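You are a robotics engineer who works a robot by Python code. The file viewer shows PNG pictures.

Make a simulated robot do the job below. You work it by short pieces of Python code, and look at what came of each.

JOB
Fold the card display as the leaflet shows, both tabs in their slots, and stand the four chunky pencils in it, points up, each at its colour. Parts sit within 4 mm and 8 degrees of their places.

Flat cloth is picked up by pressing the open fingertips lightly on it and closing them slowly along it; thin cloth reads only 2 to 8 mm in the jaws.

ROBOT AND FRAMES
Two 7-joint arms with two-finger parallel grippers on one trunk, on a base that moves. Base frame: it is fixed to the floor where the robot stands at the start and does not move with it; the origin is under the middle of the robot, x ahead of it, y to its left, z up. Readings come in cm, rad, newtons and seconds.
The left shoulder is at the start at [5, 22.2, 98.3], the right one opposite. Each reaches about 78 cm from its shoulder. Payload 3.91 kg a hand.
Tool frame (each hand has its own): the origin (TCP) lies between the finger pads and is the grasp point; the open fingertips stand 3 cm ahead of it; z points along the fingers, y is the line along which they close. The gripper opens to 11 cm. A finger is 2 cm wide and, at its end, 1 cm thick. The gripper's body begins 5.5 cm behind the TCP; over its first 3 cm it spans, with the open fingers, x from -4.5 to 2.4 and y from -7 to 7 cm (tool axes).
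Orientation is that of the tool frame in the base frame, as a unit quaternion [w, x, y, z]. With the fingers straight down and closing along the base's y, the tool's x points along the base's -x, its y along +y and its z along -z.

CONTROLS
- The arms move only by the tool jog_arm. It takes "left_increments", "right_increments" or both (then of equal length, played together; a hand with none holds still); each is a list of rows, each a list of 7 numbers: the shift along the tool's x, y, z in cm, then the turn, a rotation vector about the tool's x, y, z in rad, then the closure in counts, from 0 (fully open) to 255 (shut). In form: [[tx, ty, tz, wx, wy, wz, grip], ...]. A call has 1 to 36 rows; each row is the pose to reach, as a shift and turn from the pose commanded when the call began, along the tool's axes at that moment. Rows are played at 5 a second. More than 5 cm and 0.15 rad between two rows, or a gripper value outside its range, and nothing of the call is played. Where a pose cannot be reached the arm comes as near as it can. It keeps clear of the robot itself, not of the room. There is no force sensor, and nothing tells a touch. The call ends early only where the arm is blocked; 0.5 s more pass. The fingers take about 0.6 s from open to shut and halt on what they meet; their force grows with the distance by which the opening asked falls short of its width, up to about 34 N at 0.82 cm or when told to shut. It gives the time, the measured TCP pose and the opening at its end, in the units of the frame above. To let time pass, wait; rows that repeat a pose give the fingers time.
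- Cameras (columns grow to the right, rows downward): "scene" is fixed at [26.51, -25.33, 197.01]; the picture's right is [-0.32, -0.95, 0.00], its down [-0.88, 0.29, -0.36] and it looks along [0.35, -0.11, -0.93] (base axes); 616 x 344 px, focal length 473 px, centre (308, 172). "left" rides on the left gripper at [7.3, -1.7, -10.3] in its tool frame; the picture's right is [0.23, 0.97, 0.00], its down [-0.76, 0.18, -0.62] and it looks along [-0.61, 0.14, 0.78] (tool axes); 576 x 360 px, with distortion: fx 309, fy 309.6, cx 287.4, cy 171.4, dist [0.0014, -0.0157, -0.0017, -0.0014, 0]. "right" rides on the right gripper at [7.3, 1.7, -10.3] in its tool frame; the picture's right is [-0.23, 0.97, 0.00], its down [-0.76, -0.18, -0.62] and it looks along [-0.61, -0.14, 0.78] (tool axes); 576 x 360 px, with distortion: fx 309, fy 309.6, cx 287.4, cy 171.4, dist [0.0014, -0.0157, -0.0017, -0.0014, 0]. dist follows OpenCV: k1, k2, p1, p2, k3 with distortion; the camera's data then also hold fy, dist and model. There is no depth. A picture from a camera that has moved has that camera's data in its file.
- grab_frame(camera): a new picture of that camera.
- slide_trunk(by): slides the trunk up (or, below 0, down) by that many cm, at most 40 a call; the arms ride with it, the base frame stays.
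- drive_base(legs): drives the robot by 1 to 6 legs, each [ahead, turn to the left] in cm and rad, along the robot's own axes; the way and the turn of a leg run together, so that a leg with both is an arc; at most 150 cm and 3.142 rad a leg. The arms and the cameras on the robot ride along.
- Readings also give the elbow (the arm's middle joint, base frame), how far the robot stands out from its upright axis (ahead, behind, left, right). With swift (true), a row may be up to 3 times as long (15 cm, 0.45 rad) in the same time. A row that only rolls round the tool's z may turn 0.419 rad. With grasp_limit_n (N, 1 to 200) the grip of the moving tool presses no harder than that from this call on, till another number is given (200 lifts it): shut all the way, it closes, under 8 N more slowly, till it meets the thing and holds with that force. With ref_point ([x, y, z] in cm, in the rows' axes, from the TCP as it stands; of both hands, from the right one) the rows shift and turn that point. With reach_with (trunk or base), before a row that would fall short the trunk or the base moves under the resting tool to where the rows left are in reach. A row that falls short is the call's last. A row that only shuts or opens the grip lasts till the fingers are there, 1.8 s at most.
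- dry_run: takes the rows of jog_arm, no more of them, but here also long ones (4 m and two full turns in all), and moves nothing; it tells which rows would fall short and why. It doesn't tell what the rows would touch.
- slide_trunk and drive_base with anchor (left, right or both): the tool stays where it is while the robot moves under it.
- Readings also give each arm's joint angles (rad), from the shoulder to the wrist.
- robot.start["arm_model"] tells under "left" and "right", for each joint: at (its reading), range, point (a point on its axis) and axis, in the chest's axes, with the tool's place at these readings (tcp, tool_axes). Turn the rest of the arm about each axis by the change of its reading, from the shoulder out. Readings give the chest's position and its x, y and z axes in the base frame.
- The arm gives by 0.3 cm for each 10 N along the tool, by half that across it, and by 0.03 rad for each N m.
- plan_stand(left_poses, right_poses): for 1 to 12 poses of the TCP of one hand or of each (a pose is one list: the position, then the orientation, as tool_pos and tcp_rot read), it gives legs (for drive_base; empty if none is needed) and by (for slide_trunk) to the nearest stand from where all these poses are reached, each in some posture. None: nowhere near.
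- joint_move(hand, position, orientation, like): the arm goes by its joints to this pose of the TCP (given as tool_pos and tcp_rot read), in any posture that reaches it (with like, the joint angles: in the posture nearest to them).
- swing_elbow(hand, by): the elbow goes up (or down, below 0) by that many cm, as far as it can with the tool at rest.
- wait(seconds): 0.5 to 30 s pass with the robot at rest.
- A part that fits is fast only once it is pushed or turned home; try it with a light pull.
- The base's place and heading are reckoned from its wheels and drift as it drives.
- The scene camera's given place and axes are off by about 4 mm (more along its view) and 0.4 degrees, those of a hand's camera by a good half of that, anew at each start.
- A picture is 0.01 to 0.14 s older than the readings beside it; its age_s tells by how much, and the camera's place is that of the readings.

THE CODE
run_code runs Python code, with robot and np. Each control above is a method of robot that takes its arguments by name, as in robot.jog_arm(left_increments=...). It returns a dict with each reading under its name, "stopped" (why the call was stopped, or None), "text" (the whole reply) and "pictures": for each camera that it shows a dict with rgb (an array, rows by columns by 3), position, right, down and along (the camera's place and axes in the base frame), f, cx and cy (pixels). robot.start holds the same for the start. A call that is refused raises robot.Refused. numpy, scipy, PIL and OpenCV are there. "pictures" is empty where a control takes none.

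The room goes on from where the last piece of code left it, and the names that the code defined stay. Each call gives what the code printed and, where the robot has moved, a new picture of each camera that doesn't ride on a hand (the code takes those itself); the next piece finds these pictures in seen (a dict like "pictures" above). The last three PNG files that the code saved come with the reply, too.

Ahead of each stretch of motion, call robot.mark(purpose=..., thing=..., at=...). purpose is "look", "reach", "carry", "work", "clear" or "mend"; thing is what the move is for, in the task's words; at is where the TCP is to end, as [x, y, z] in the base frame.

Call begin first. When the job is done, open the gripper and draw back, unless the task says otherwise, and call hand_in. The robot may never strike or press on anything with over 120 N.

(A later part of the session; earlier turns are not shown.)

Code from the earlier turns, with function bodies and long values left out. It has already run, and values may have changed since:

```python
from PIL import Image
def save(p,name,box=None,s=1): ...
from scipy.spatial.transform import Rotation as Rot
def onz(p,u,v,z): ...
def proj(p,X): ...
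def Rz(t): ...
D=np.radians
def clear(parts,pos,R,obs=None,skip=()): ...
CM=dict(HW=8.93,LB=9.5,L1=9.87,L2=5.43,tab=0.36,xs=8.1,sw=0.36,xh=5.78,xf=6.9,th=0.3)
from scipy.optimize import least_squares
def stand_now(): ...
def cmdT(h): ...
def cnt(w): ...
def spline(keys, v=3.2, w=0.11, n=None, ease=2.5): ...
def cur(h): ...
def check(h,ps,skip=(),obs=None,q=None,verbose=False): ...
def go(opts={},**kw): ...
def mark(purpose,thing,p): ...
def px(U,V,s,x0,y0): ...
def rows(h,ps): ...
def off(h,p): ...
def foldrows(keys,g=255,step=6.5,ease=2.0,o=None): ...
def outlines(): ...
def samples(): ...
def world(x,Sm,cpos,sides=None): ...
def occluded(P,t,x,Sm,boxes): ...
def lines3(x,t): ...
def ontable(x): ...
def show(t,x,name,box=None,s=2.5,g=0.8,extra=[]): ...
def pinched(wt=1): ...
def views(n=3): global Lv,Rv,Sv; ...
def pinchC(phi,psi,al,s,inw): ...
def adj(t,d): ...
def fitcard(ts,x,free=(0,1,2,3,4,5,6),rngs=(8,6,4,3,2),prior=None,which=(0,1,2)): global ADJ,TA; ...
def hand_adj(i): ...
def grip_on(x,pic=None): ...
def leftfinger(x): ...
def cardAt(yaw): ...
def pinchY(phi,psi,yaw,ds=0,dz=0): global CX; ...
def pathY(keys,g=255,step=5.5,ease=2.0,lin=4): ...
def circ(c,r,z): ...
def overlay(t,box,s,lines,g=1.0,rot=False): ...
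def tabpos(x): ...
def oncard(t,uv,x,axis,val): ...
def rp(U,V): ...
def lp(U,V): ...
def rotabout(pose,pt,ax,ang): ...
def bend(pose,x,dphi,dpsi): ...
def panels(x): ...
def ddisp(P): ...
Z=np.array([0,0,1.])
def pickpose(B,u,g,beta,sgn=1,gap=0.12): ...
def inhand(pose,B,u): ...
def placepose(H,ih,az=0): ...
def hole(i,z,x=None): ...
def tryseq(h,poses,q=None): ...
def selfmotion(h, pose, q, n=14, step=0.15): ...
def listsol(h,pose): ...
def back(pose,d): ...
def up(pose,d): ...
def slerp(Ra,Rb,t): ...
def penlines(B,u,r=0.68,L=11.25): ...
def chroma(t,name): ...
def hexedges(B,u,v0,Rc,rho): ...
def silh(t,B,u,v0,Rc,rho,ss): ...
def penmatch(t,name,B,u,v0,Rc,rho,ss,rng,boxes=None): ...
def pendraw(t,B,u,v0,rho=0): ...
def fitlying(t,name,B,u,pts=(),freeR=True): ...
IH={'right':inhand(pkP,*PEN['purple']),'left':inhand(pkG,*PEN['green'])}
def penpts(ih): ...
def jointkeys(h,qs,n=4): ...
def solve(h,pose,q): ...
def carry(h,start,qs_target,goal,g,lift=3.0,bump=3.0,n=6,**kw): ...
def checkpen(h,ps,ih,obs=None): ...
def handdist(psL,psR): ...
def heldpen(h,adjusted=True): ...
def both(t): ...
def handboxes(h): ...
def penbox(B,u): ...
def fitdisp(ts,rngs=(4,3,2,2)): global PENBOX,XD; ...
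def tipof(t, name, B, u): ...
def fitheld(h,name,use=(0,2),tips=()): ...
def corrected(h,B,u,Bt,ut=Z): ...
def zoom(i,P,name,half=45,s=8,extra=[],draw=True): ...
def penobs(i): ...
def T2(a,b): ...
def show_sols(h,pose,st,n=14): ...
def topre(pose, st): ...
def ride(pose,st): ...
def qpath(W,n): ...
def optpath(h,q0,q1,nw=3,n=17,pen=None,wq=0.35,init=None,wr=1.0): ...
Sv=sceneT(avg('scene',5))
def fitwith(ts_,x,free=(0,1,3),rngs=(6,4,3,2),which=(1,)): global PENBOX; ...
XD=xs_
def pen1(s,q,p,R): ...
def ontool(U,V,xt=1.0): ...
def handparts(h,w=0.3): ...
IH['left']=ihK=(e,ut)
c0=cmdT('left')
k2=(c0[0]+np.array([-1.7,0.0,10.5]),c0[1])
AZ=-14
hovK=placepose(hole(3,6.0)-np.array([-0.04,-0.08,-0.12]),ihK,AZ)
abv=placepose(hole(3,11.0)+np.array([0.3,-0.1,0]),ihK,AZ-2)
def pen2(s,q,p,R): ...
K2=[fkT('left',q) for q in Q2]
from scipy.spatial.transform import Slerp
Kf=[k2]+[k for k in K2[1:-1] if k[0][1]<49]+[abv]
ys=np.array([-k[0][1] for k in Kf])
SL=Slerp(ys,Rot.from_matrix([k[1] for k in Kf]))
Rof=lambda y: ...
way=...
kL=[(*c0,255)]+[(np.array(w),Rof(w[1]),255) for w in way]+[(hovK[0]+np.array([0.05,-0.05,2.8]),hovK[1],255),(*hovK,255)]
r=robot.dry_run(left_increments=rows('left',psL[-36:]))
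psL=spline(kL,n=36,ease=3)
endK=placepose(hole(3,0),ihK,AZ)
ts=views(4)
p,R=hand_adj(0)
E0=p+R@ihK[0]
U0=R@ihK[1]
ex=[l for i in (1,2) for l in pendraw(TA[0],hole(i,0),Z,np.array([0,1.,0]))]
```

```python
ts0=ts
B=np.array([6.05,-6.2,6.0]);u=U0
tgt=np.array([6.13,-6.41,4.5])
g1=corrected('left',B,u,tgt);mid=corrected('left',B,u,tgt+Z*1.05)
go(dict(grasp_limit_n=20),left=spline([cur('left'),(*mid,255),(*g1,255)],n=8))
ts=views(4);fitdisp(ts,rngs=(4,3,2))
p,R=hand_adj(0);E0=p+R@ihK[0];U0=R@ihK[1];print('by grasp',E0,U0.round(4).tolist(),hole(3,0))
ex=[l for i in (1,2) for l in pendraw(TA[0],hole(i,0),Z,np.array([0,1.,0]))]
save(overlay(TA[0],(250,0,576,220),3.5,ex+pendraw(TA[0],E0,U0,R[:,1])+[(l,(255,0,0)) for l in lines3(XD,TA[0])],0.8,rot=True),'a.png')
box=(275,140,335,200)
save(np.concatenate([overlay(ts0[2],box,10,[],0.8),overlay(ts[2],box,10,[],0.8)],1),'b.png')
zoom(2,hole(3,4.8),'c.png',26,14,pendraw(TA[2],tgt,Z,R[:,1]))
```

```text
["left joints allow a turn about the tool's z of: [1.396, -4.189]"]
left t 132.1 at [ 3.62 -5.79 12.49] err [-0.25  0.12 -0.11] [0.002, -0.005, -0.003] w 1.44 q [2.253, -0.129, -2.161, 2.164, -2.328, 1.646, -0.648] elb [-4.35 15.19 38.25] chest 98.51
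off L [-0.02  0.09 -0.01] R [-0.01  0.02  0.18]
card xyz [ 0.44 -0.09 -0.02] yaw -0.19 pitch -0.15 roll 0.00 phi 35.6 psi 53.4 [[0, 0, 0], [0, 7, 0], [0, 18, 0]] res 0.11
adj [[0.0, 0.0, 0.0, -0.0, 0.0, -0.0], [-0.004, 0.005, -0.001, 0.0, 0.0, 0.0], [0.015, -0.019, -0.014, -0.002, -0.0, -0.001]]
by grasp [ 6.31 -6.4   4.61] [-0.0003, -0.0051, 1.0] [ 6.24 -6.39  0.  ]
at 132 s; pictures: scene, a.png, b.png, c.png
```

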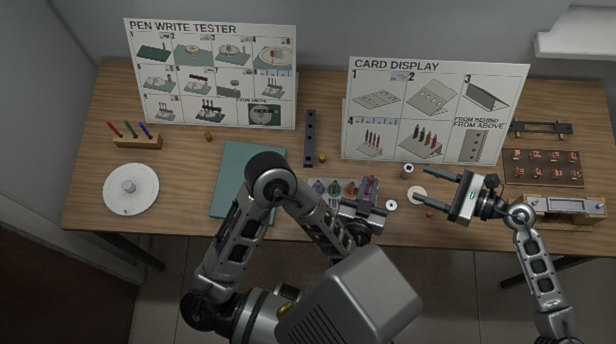

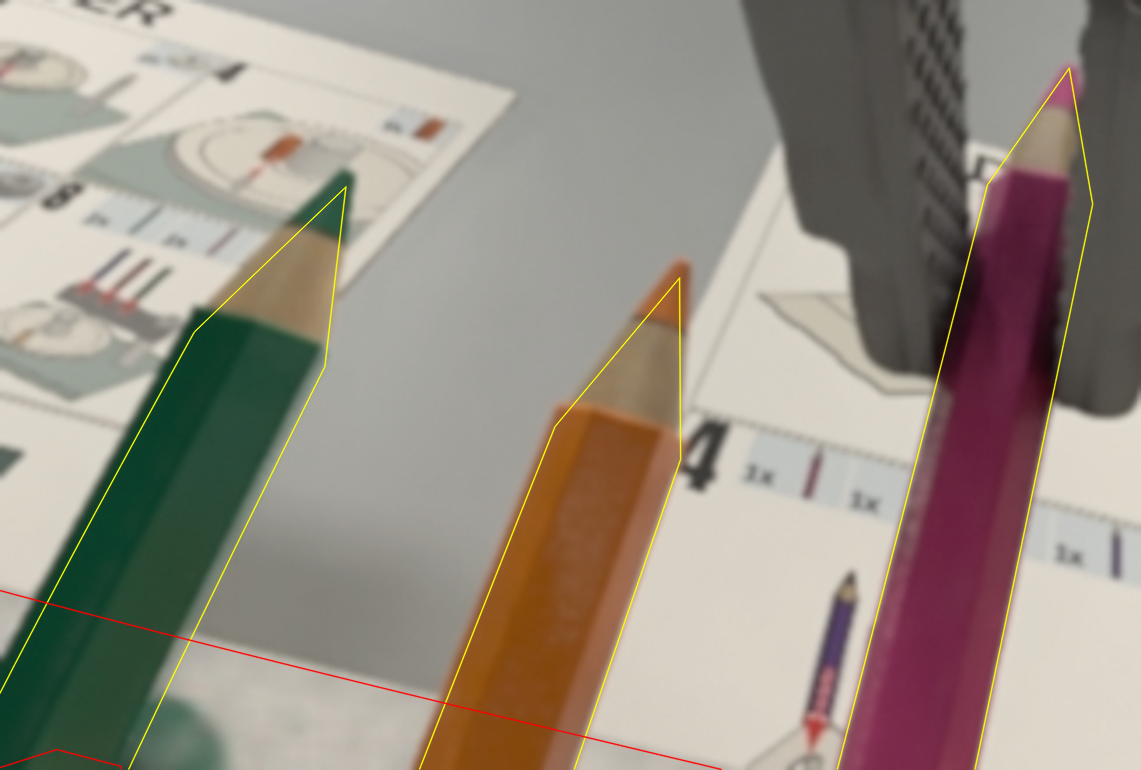

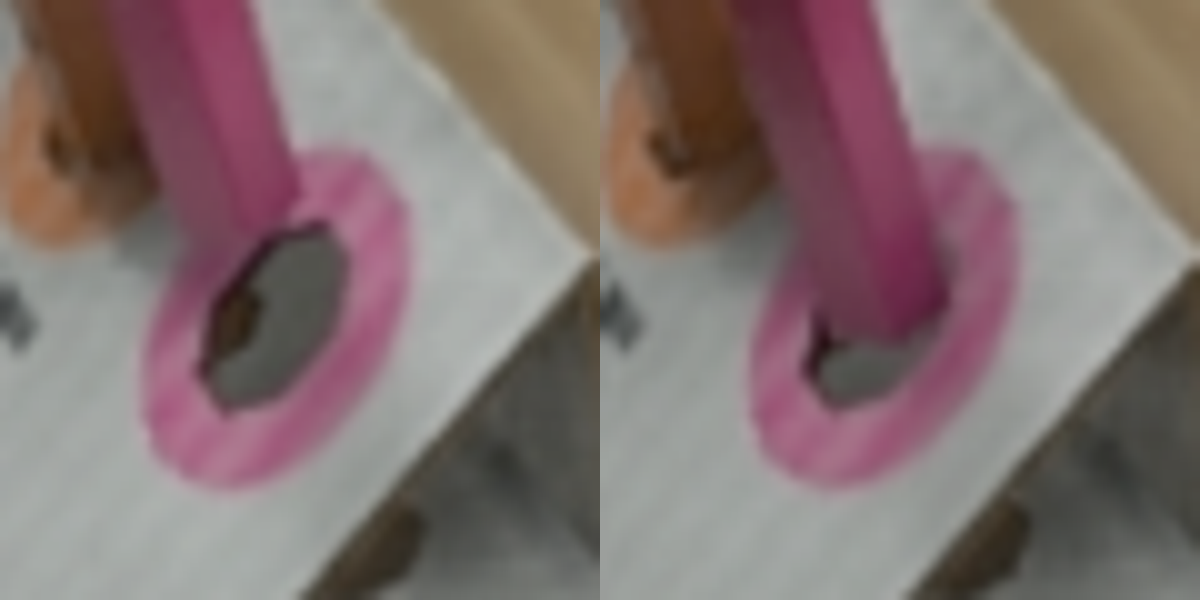

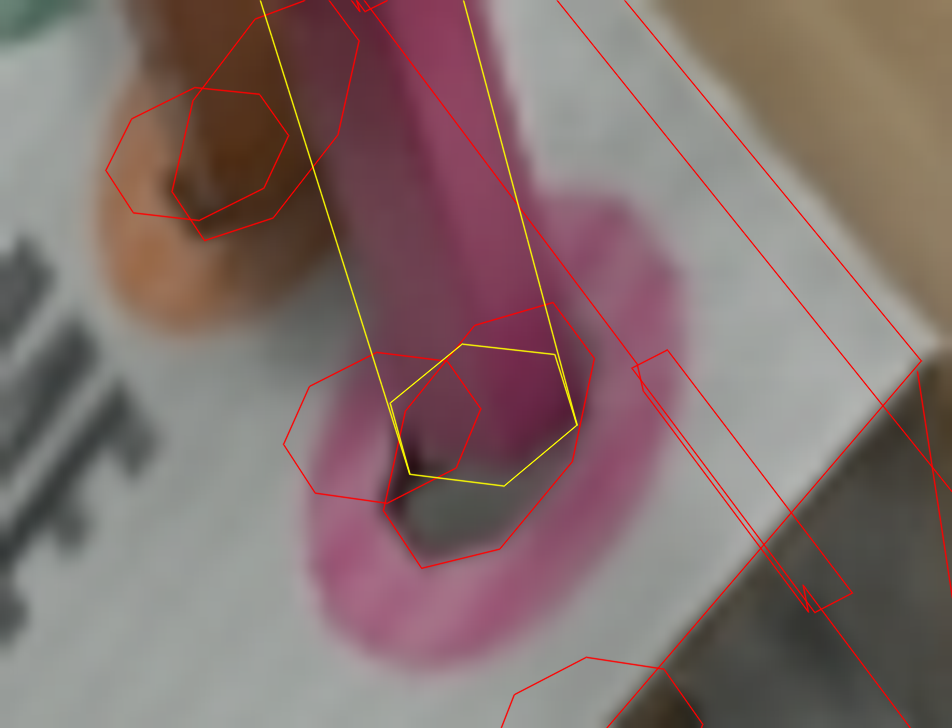

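```python
tL=TA[0];cR=np.stack([tL['right'],tL['down'],tL['along']],1)
def boxlines(c,Rm,lo,hi):
    V=np.array([[x,y,z] for x in(lo[0],hi[0]) for y in(lo[1],hi[1]) for z in(lo[2],hi[2])]);E=[(i,j) for i in range(8) for j in range(i) if bin(i^j).count('1')==1]
    W=V@Rm.T+c;return [W[[i,j]] for i,j in E],W
ls,W=boxlines(tL['position'],cR,(-2.1,-2.1,-2.3),(2.1,2.1,0));print(W-Z*4.55)
uv=proj(TA[2],tL['position'])[0];box=(int(uv[0]-55),int(uv[1]-50),int(uv[0]+35),int(uv[1]+40))
save(overlay(TA[2],box,10,[(l,(255,0,0)) for l in ls]+[(tL['position'][None],(0,255,0))],0.5),'a.png')
save(overlay(TA[2],box,10,[],0.45),'b.png')
print('table edge',[onz(TA[2],*px(*q,2,0,0),0) for q in [(292,55),(330,205),(358,295)]])
```

```text
[[ -9.01  -6.97   0.67]
 [ -6.94  -7.18   1.65]
 [-10.65  -5.81   4.36]
 [ -8.58  -6.01   5.34]
 [ -8.19  -2.96  -0.23]
 [ -6.12  -3.16   0.75]
 [ -9.82  -1.79   3.46]
 [ -7.75  -2.     4.44]]
table edge [array([-5.63, 71.  ,  0.  ]), array([-6.58, 27.71,  0.  ]), array([-6.53, 13.13, -0.  ])]
at 132 s; pictures: a.png, b.png
```

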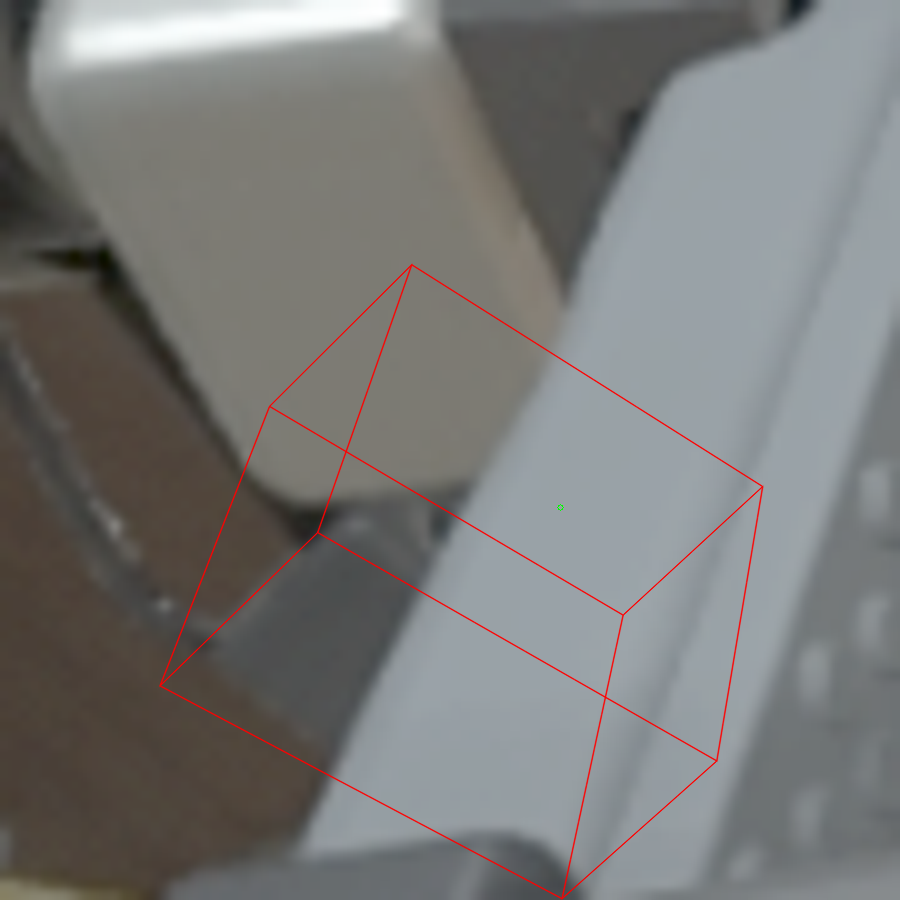

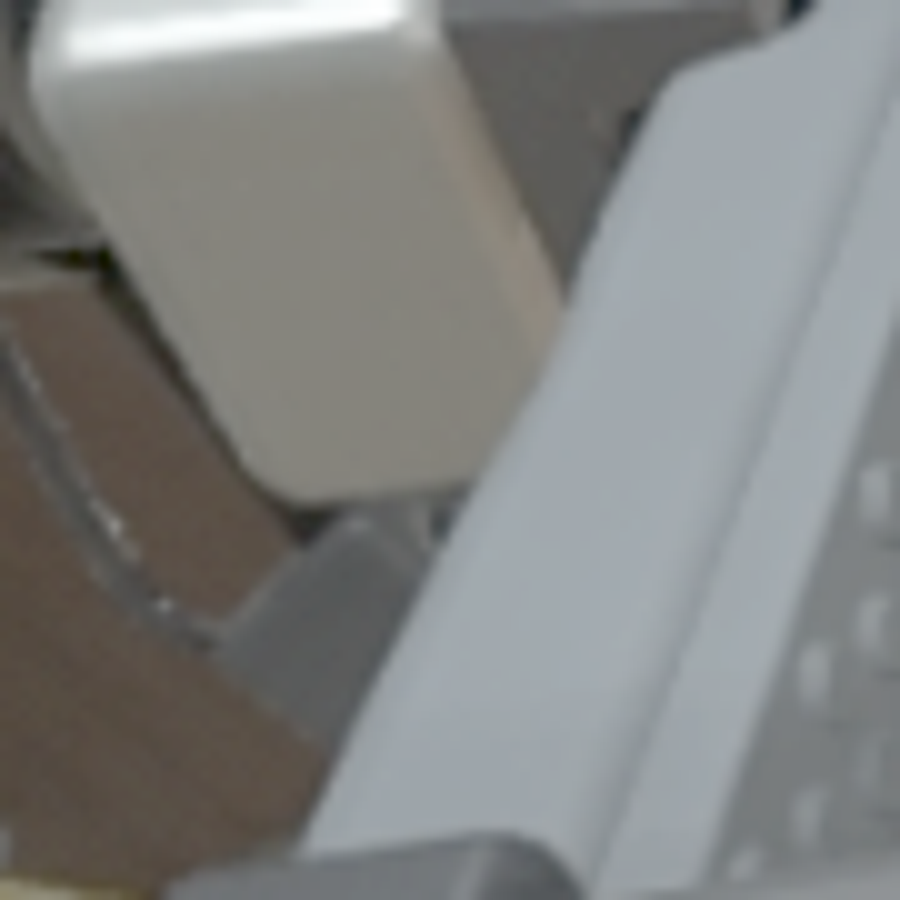

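```python
ts0=ts
p,R=cmdT('left');k1=(p+np.array([0.02,0,-1.0]),R);k2=(p+np.array([-0.02,0.0,-4.45]),R)
go(dict(grasp_limit_n=20),left=spline([cur('left'),(*k1,255),(*k2,255)],n=13))
ts=views(4);fitdisp(ts,rngs=(4,3,2))
p,R=hand_adj(0);E0=p+R@ihK[0];U0=R@ihK[1];print('by grasp',E0,U0.round(4).tolist(),hole(3,0))
ex=[l for i in (1,2) for l in pendraw(TA[0],hole(i,0),Z,np.array([0,1.,0]))]
save(overlay(TA[0],(200,0,576,240),3,ex+pendraw(TA[0],E0,U0,R[:,1])+[(l,(255,0,0)) for l in lines3(XD,TA[0])],0.8,rot=True),'a.png')
box=(280,150,345,215)
save(np.concatenate([overlay(ts0[2],box,10,[],0.6),overlay(ts[2],box,10,[],0.6)],1),'b.png')
zoom(2,hole(3,1.5),'c.png',26,14,pendraw(TA[2],hole(3,0),Z,R[:,1]))
```

```text
["left joints allow a turn about the tool's z of: [0.698, -4.014]"]
left t 135.0 at [ 3.83 -5.93  8.05] err [-0.02 -0.03 -0.1 ] [0.0, -0.006, -0.005] w 1.44 q [2.143, -0.211, -2.251, 2.126, -2.391, 1.684, -0.555] elb [-3.88 12.68 35.  ] chest 98.51
off L [-0.06  0.08 -0.05] R [-0.02  0.02  0.17]
card xyz [ 0.31 -0.21 -0.02] yaw 0.71 pitch -0.15 roll 0.00 phi 35.6 psi 53.4 [[0, 6, 0], [0, 20, 0], [0, 24, 0]] res 0.17
adj [[-0.002, 0.004, -0.032, -0.001, 0.001, 0.0], [0.0, -0.007, 0.003, -0.0, -0.0, -0.0], [0.002, 0.024, -0.015, -0.002, -0.001, -0.001]]
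by grasp [ 6.27 -6.42  0.09] [-0.0024, -0.0025, 1.0] [ 6.21 -6.42  0.  ]
at 135 s; pictures: scene, a.png, b.png, c.png
```

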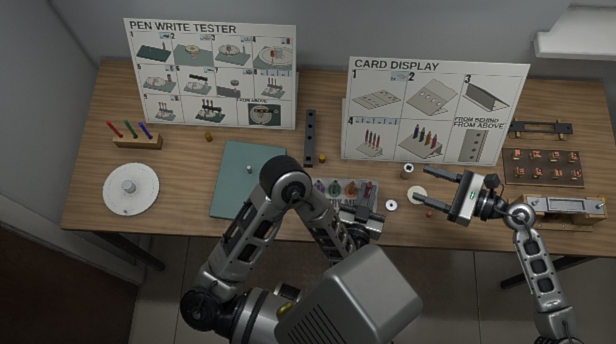

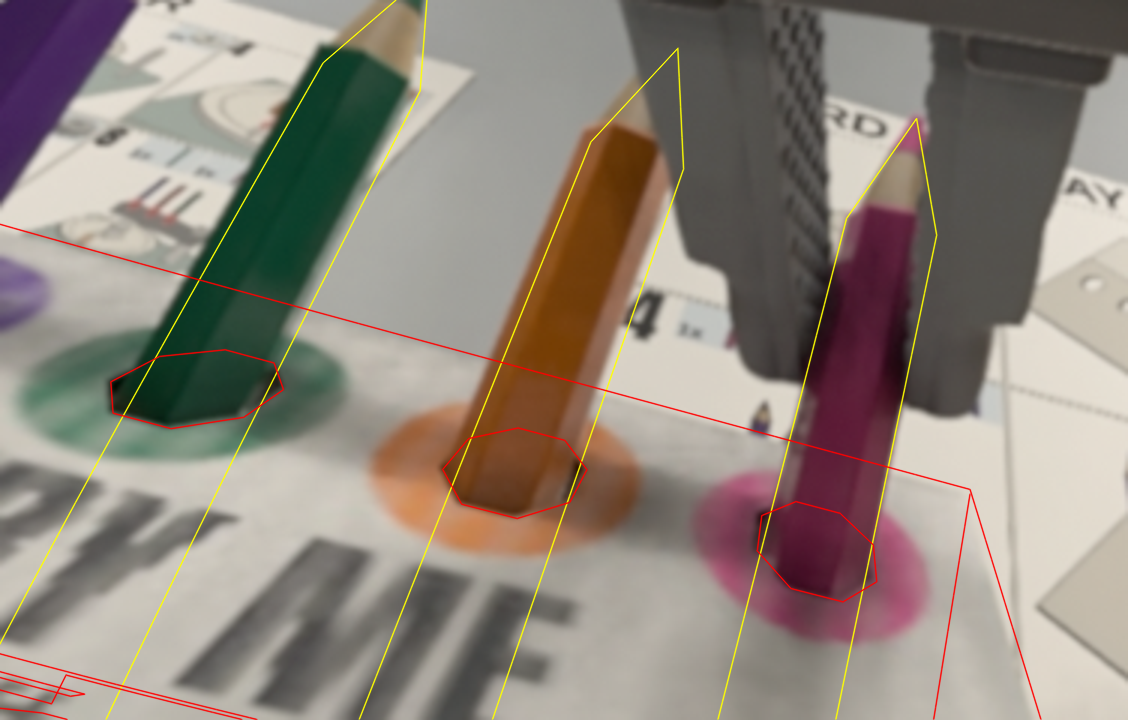

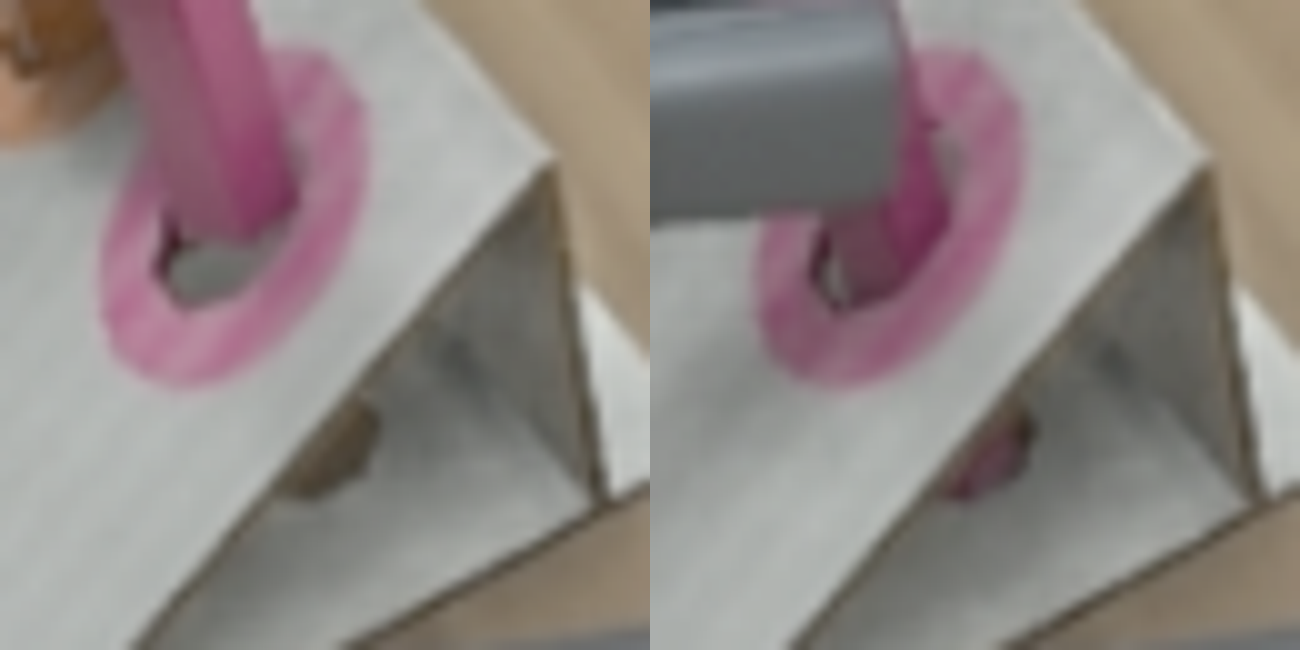

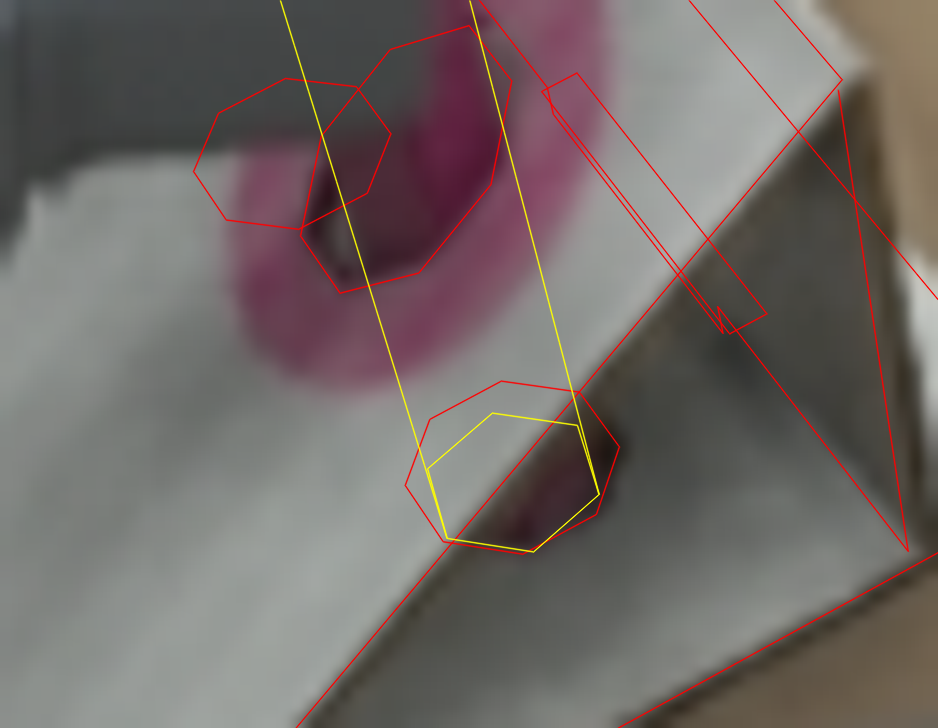

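```python
sd=stand_now();c0=cmdT('left');g0=cnt(2.45)
print([clear({n:X},*c0) for n,X in handparts('left',2.45).items()])
b1=back(c0,2.6);b2=(back(c0,4.6)[0]+Z*3.0,c0[1]);b3=(np.array([-2.5,-3.5,22.0]),c0[1])
kL=[(*c0,g0),(*b1,g0),(*b2,cnt(3.5)),(*b3,cnt(8.0))]
psL=spline(kL,v=2.6);check('left',psL,verbose=True);print(handdist(psL,[cur('right')]*len(psL)))
r=robot.dry_run(left_increments=rows('left',psL));print(r['text'])
```

```text
[(1.0, 'fing', 'orange'), (5.4, 'body', 'green'), (1.5, 'cam', 'table'), (7.3, 'wrist', 'table')]
[ 3.36 -5.78  8.17] (1.1, 'fing', 'orange') (np.float64(14.6), 'table', 27) [ 2.14 -0.2  -2.24  2.14 -2.38  1.7  -0.56]
[ 1.91 -5.42  8.49] (1.1, 'fing', 'orange') (np.float64(15.7), 'table', 27) [ 2.15 -0.22 -2.21  2.17 -2.35  1.73 -0.54]
[ 0.22 -5.03 10.24] (2.0, 'fing', 'orange') (np.float64(18.1), 'table', 27) [ 2.21 -0.22 -2.14  2.22 -2.28  1.76 -0.54]
[-0.66 -4.76 12.61] (3.1, 'fing', 'orange') (np.float64(20.6), 'table', 27) [ 2.28 -0.19 -2.07  2.26 -2.22  1.76 -0.57]
[-1.4  -4.43 15.03] (4.4, 'fing', 'orange') (np.float64(23.0), 'table', 27) [ 2.35 -0.15 -2.    2.28 -2.15  1.74 -0.61]
[-2.01 -4.1  17.49] (6.4, 'fing', 'orange') (np.float64(25.0), 'post', 4) [ 2.42 -0.11 -1.94  2.3  -2.09  1.72 -0.65]
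[-2.4  -3.77 19.98] (8.6, 'fing', 'green') (np.float64(25.4), 'post', 3) [ 2.48 -0.05 -1.89  2.31 -2.04  1.7  -0.72]
[-2.49 -3.57 21.49] (9.8, 'fing', 'green') (np.float64(25.7), 'post', 3) [ 2.52 -0.02 -1.86  2.31 -2.01  1.69 -0.76]
[-2.5 -3.5 22. ] (10.2, 'fing', 'green') (np.float64(25.8), 'post', 3) [ 2.53 -0.01 -1.85  2.3  -2.    1.68 -0.78]
left 9 rows; hand (1.1, 'fing', 'orange') @ 0 arm (np.float64(14.6), 'table', 27) ikerr 0.00 marg 0.18 q [ 2.53 -0.01 -1.85  2.3  -2.    1.68 -0.78]
10.09352718903534
every row is in reach
at 135 s; pictures: scene
```

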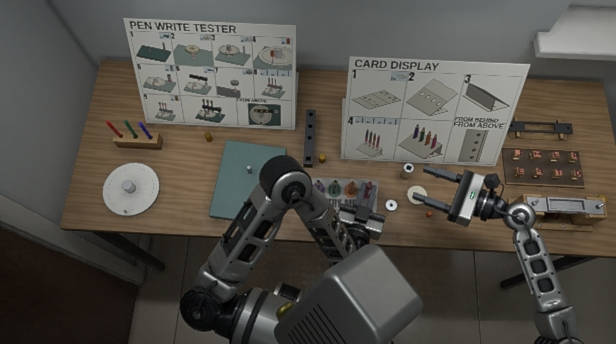

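```python
mark('clear','pink pencil',b3[0])
go(left=[(*c0,g0)])
del IH['left']
go(left=psL)
STAND={n:(hole(i,0),Z.copy()) for i,n in enumerate(('purple','green','orange','pink'))}
ts=views(5);fitdisp(ts,rngs=(4,3,2))
ex=lambda t:[l for i in range(4) for l in pendraw(t,hole(i,0),Z,np.array([0,1.,0]))]
save(overlay(TA[2],(200,40,380,240),5,[],0.7),'a.png')
save(overlay(TA[2],(200,40,380,240),5,[(l,(255,0,0)) for l in lines3(XD,TA[2])]+ex(TA[2]),0.7),'b.png')
save(overlay(Sv,(290,160,400,230),9,[(hole(i,11.3)[None],(255,255,0)) for i in range(4)],0.7),'c.png')
```

```text
["left joints allow a turn about the tool's z of: [0.698, -4.014]"]
left t 135.6 at [ 3.81 -5.94  8.06] err [-0.04 -0.04 -0.09] [0.001, 0.003, -0.003] w 2.42 q [2.145, -0.206, -2.246, 2.128, -2.388, 1.677, -0.559] elb [-3.79 12.71 35.09] chest 98.51
["left joints allow a turn about the tool's z of: [2.269, -3.84]"]
left t 138.1 at [-2.66 -3.63 21.77] err [-0.16 -0.13 -0.23] [0.002, 0.001, -0.0] w 7.95 q [2.503, -0.005, -1.831, 2.3, -2.007, 1.709, -0.791] elb [-8.6  20.03 44.17] chest 98.35
off L [-0.02 -0.04 -0.03] R [-0.02  0.03  0.17]
card xyz [ 0.65 -0.23 -0.02] yaw 0.71 pitch -0.15 roll 0.00 phi 35.6 psi 53.4 [[0, 0, 0], [0, 38, 0], [0, 24, 0]] res 0.19
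adj [[-0.0, -0.0, -0.0, -0.0, -0.0, 0.0], [-0.006, 0.001, 0.008, -0.0, 0.0, 0.0], [0.023, -0.004, -0.032, -0.005, -0.002, -0.002]]
at 138 s; pictures: scene, a.png, b.png, c.png
```

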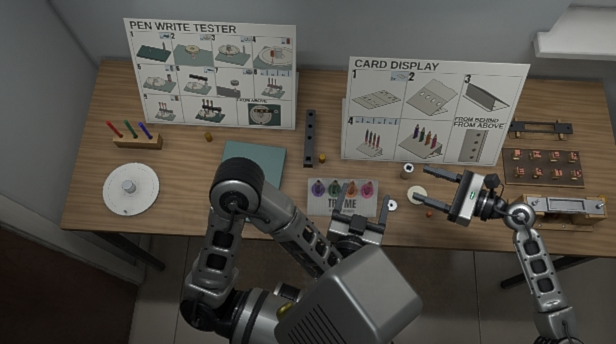

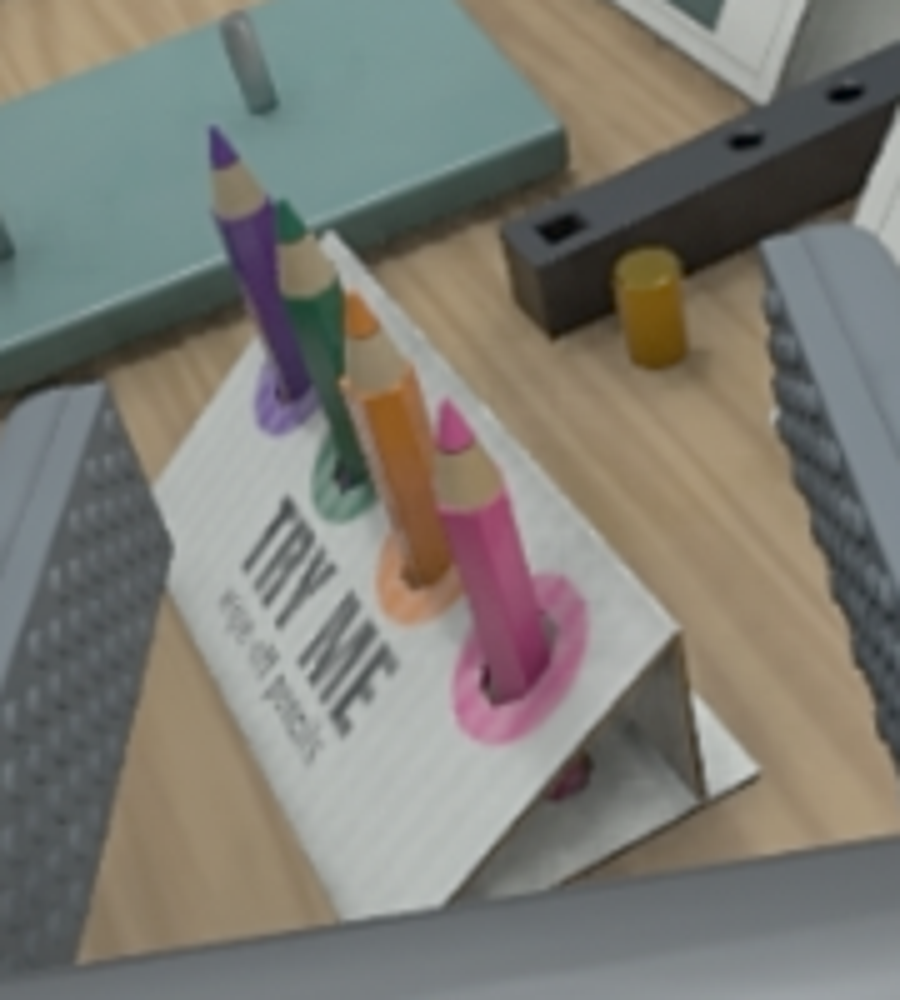

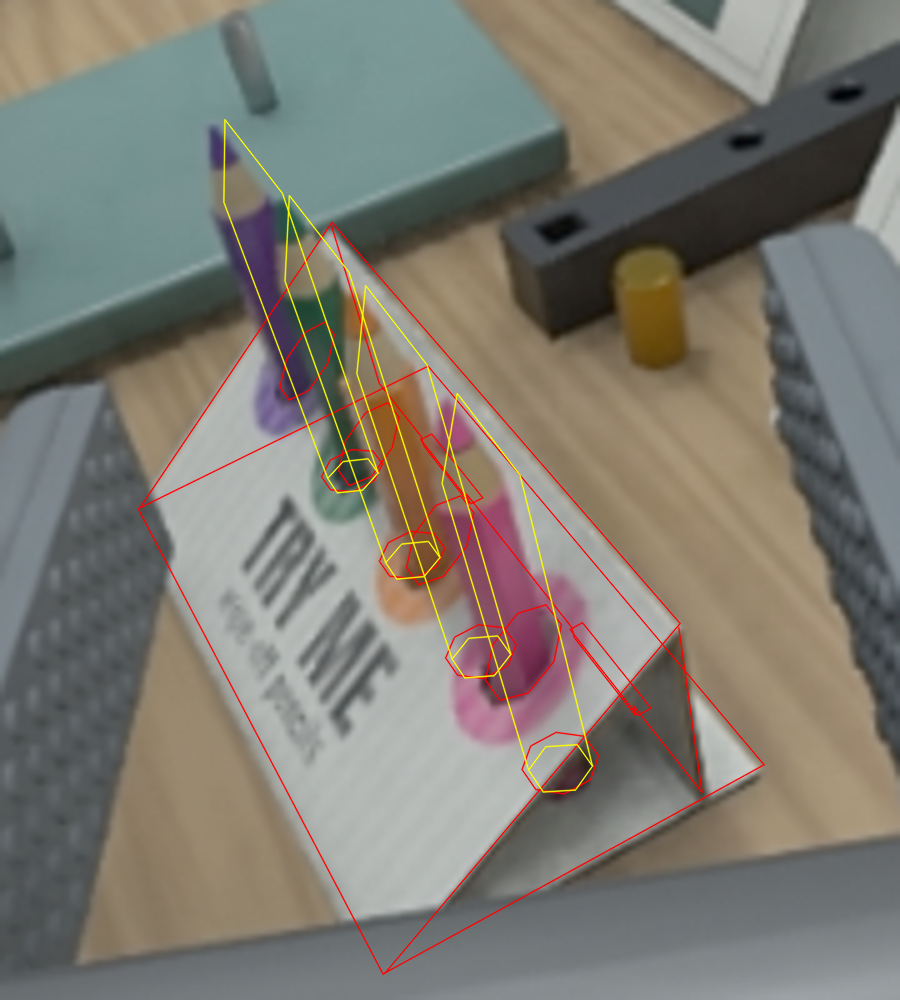

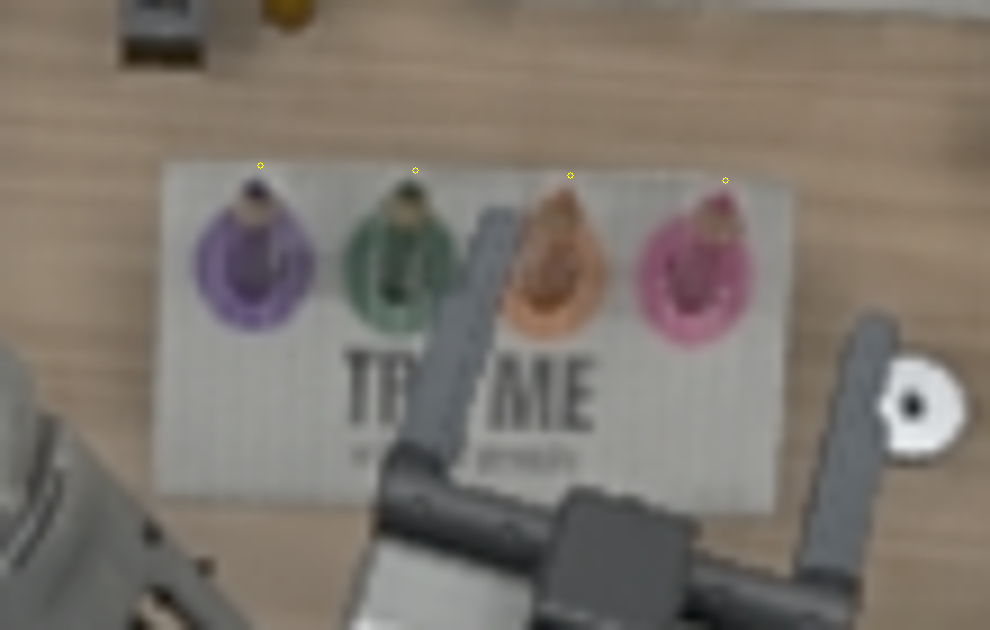

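```python
XD[:2]=[0.35,-0.17];STAND={n:(hole(i,0),Z.copy()) for i,n in enumerate(('purple','green','orange','pink'))}
XF=fitwith([ts[2]],XD,free=(0,1,3),rngs=(3,2,2));tR=TA[0]
XG=fitwith([ts[2]],XF,free=(0,1,3,5,6),rngs=(3,2,2),which=(0,1,2))
tipsR=[(214,128),(284,202),(355,292),(448,402)];tipsS=[(254,181),(409,184),(566,190),(725,194)]
for i,nm in enumerate(STAND):
    a=px(*tipsR[i],5,200,40);b=px(*tipsS[i],9,290,160)+0.5
    r=least_squares(lambda X:np.r_[proj(tR,X)[0]-a,(proj(Sv,X)[0]-b)],hole(i,11.3,XF));d=r.x-hole(i,4.3,XF)
    print(nm,'point',r.x,'off its place',r.x-hole(i,11.3,XF),'tilt %.1f deg'%np.degrees(np.arctan2(np.hypot(*d[:2]),d[2])))
save(overlay(tR,(200,40,380,240),5,[(l,(255,0,0)) for l in lines3(XF,tR)]+[l for i in range(4) for l in pendraw(tR,hole(i,0,XF),Z,np.array([0,1.,0]))],0.7),'a.png')
A=robot.start['pictures']['scene']['rgb'].astype(float);Bn=Sv['rgb'].astype(float)
if Bn.max()<=1.5:Bn*=255
Bn*=A[:100].mean()/Bn[:100].mean()
im=np.concatenate([A[:260],Bn[:260],np.clip(np.abs(A-Bn)*3,0,255)[:260]],0).clip(0,255).astype(np.uint8)
Image.fromarray(im).resize((1232,1560),Image.BICUBIC).save('b.png')
```

```text
card xyz [-0.18 -0.36 -0.02] yaw 0.25 pitch -0.15 roll 0.00 phi 35.6 psi 53.4 [[0, 29, 0]] res 0.12
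adj [[0.0, 0.0, -0.01, -0.001, 0.0, -0.0]]
card xyz [-0.55  0.08 -0.02] yaw 2.31 pitch -0.15 roll 0.00 phi 32.6 psi 56.4 [[11, 32, 2]] res 0.26
adj [[0.0, -0.0, 0.067, 0.009, 0.001, -0.0]]
purple point [ 5.94  6.29 11.34] off its place [0.33 0.34 0.04] tilt 3.8 deg
green point [ 6.15  2.1  11.31] off its place [0.51 0.34 0.01] tilt 5.0 deg
orange point [ 6.12 -2.12 11.36] off its place [0.47 0.31 0.06] tilt 4.5 deg
pink point [ 6.2  -6.41 11.37] off its place [0.53 0.21 0.07] tilt 4.6 deg
at 138 s; pictures: a.png, b.png
```

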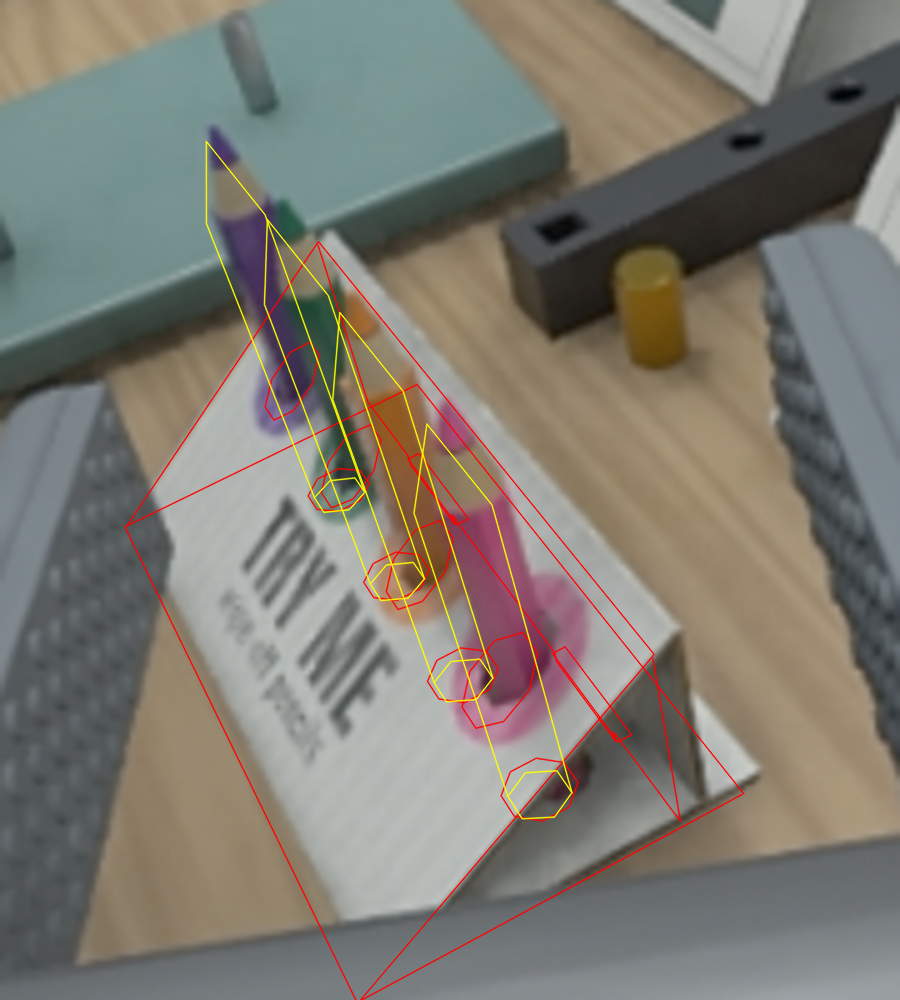

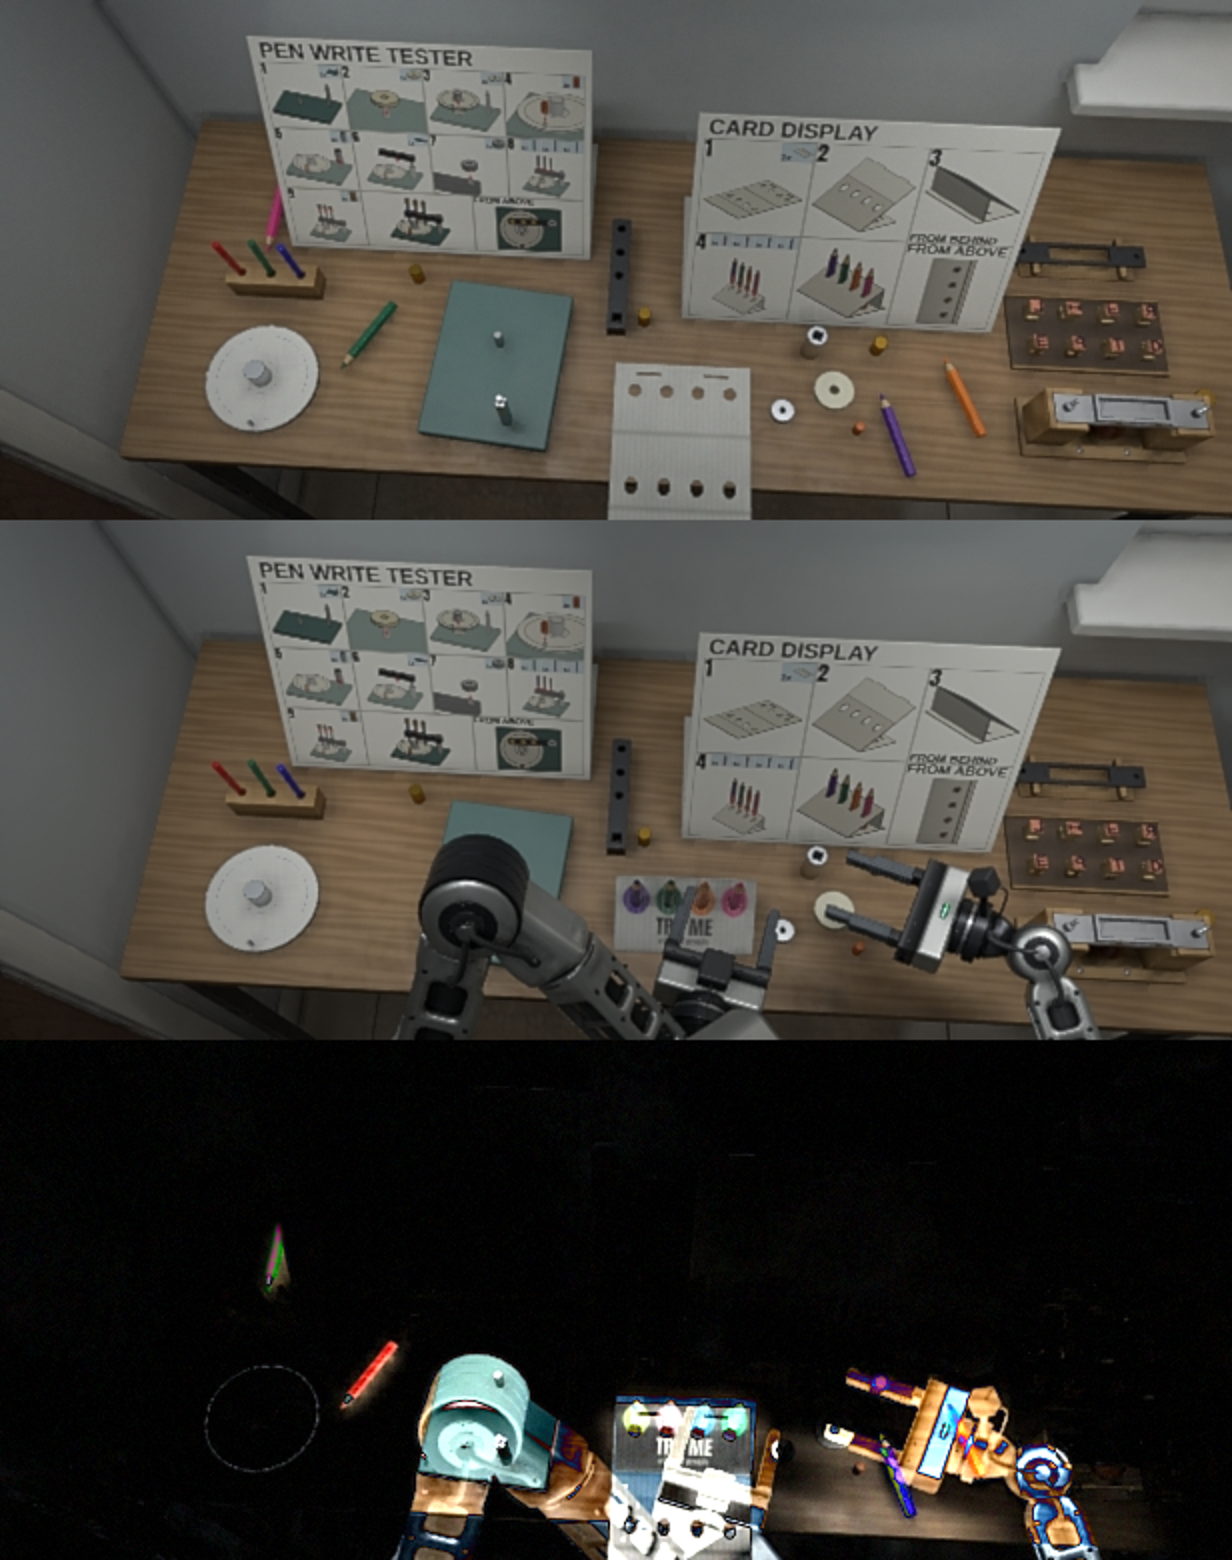

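```python
tR=adj(ts[2],np.array([0,0,-0.02,-0.003,-0.001,0]))
X0=XD.copy();X0[:2]=[0.33,-0.17];X0[3]=D(0.6)
def corners(x):
    (o0,u0,y0,n0),(o1,u1,y1,n1),(o2,u2,y2,n2)=panels(x);top=n1*np.sign(n1[2])*CM['th']/2
    L=[l for l in lines3(x,tR)];base=L[0];k=np.argmax(base[:,0]-base[:,1])
    a=o1+u1*CM['L1']+top;return np.array([a-np.array([0,1,0])@Rz(x[3]).T*CM['HW'],a+np.array([0,1,0])@Rz(x[3]).T*CM['HW'],base[k]])
obs=np.array([px(678,628,5,200,40),px(331,232,5,200,40),px(759,772,5,200,40)])
def f(z):
    x=X0.copy();x[[0,1,3]]=z;return (proj(tR,corners(x))-obs).ravel()
r=least_squares(f,X0[[0,1,3]]);XF=X0.copy();XF[[0,1,3]]=r.x;print(r.x,r.fun)
for i,nm in enumerate(STAND):
    a=px(*tipsR[i],5,200,40);b=px(*tipsS[i],9,290,160)+0.5
    q=least_squares(lambda X:np.r_[proj(tR,X)[0]-a,(proj(Sv,X)[0]-b)],hole(i,11.3,XF));d=q.x-hole(i,4.3,XF)
    print(nm,'point',q.x,'off its place',q.x-hole(i,11.3,XF),'tilt %.1f deg'%np.degrees(np.arctan2(np.hypot(*d[:2]),d[2])))
save(overlay(tR,(200,40,380,240),5,[(l,(255,0,0)) for l in lines3(XF,tR)]+[l for i in range(4) for l in pendraw(tR,hole(i,0,XF),Z,np.array([0,1.,0]))],0.7),'a.png')
save(overlay(tR,(300,150,370,215),14,[],0.55),'b.png')
```

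```text
[ 0.4  -0.27  0.02] [-0.26  0.49 -0.39 -0.77  0.54 -0.15]
purple point [ 5.97  6.28 11.24] off its place [-0.15  0.19 -0.06] tilt 2.0 deg
green point [ 6.18  2.1  11.21] off its place [-0.01  0.19 -0.09] tilt 1.6 deg
orange point [ 6.15 -2.13 11.27] off its place [-0.1   0.14 -0.03] tilt 1.4 deg
pink point [ 6.23 -6.42 11.28] off its place [-0.09  0.05 -0.02] tilt 0.8 deg
at 138 s; pictures: a.png, b.png
```

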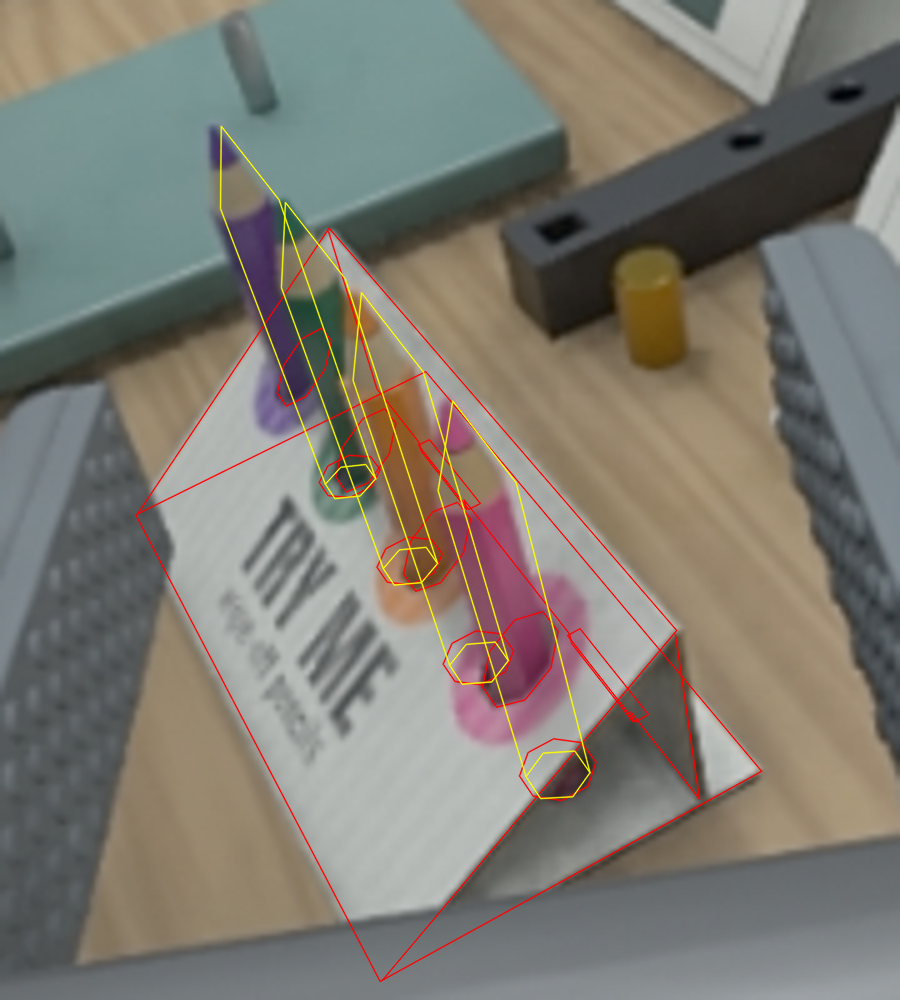

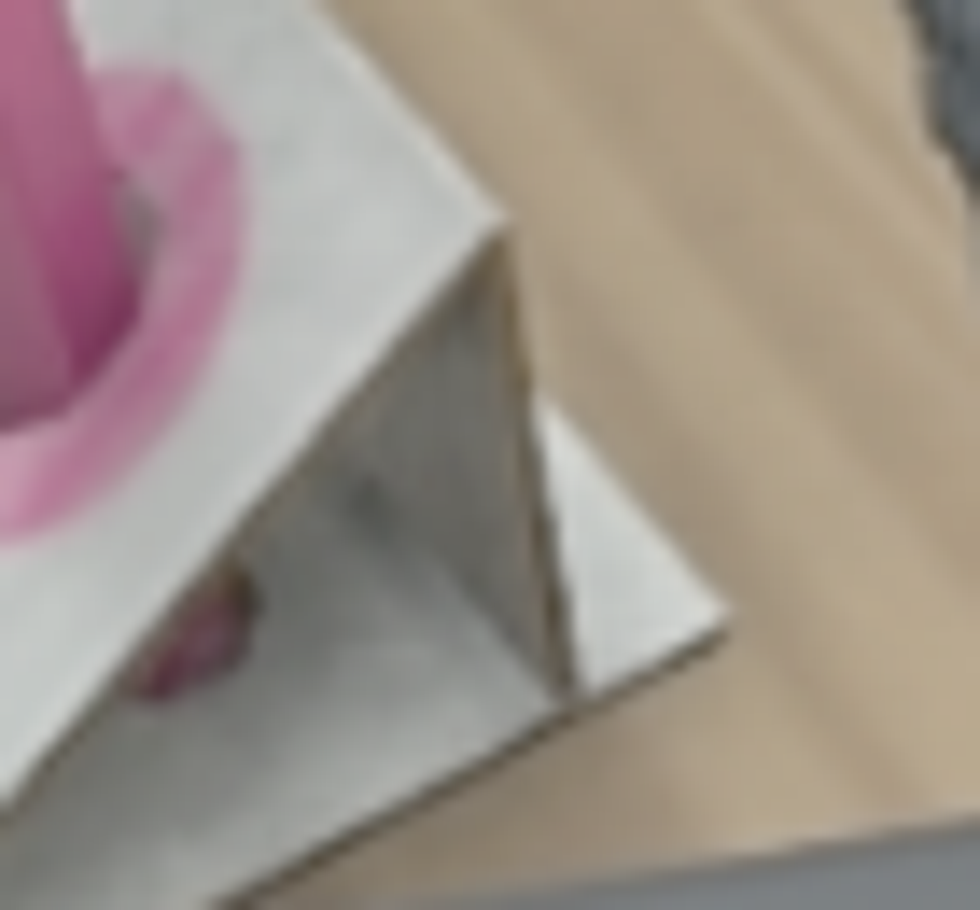

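Request:
hand_in()

```text
Handed in.
```

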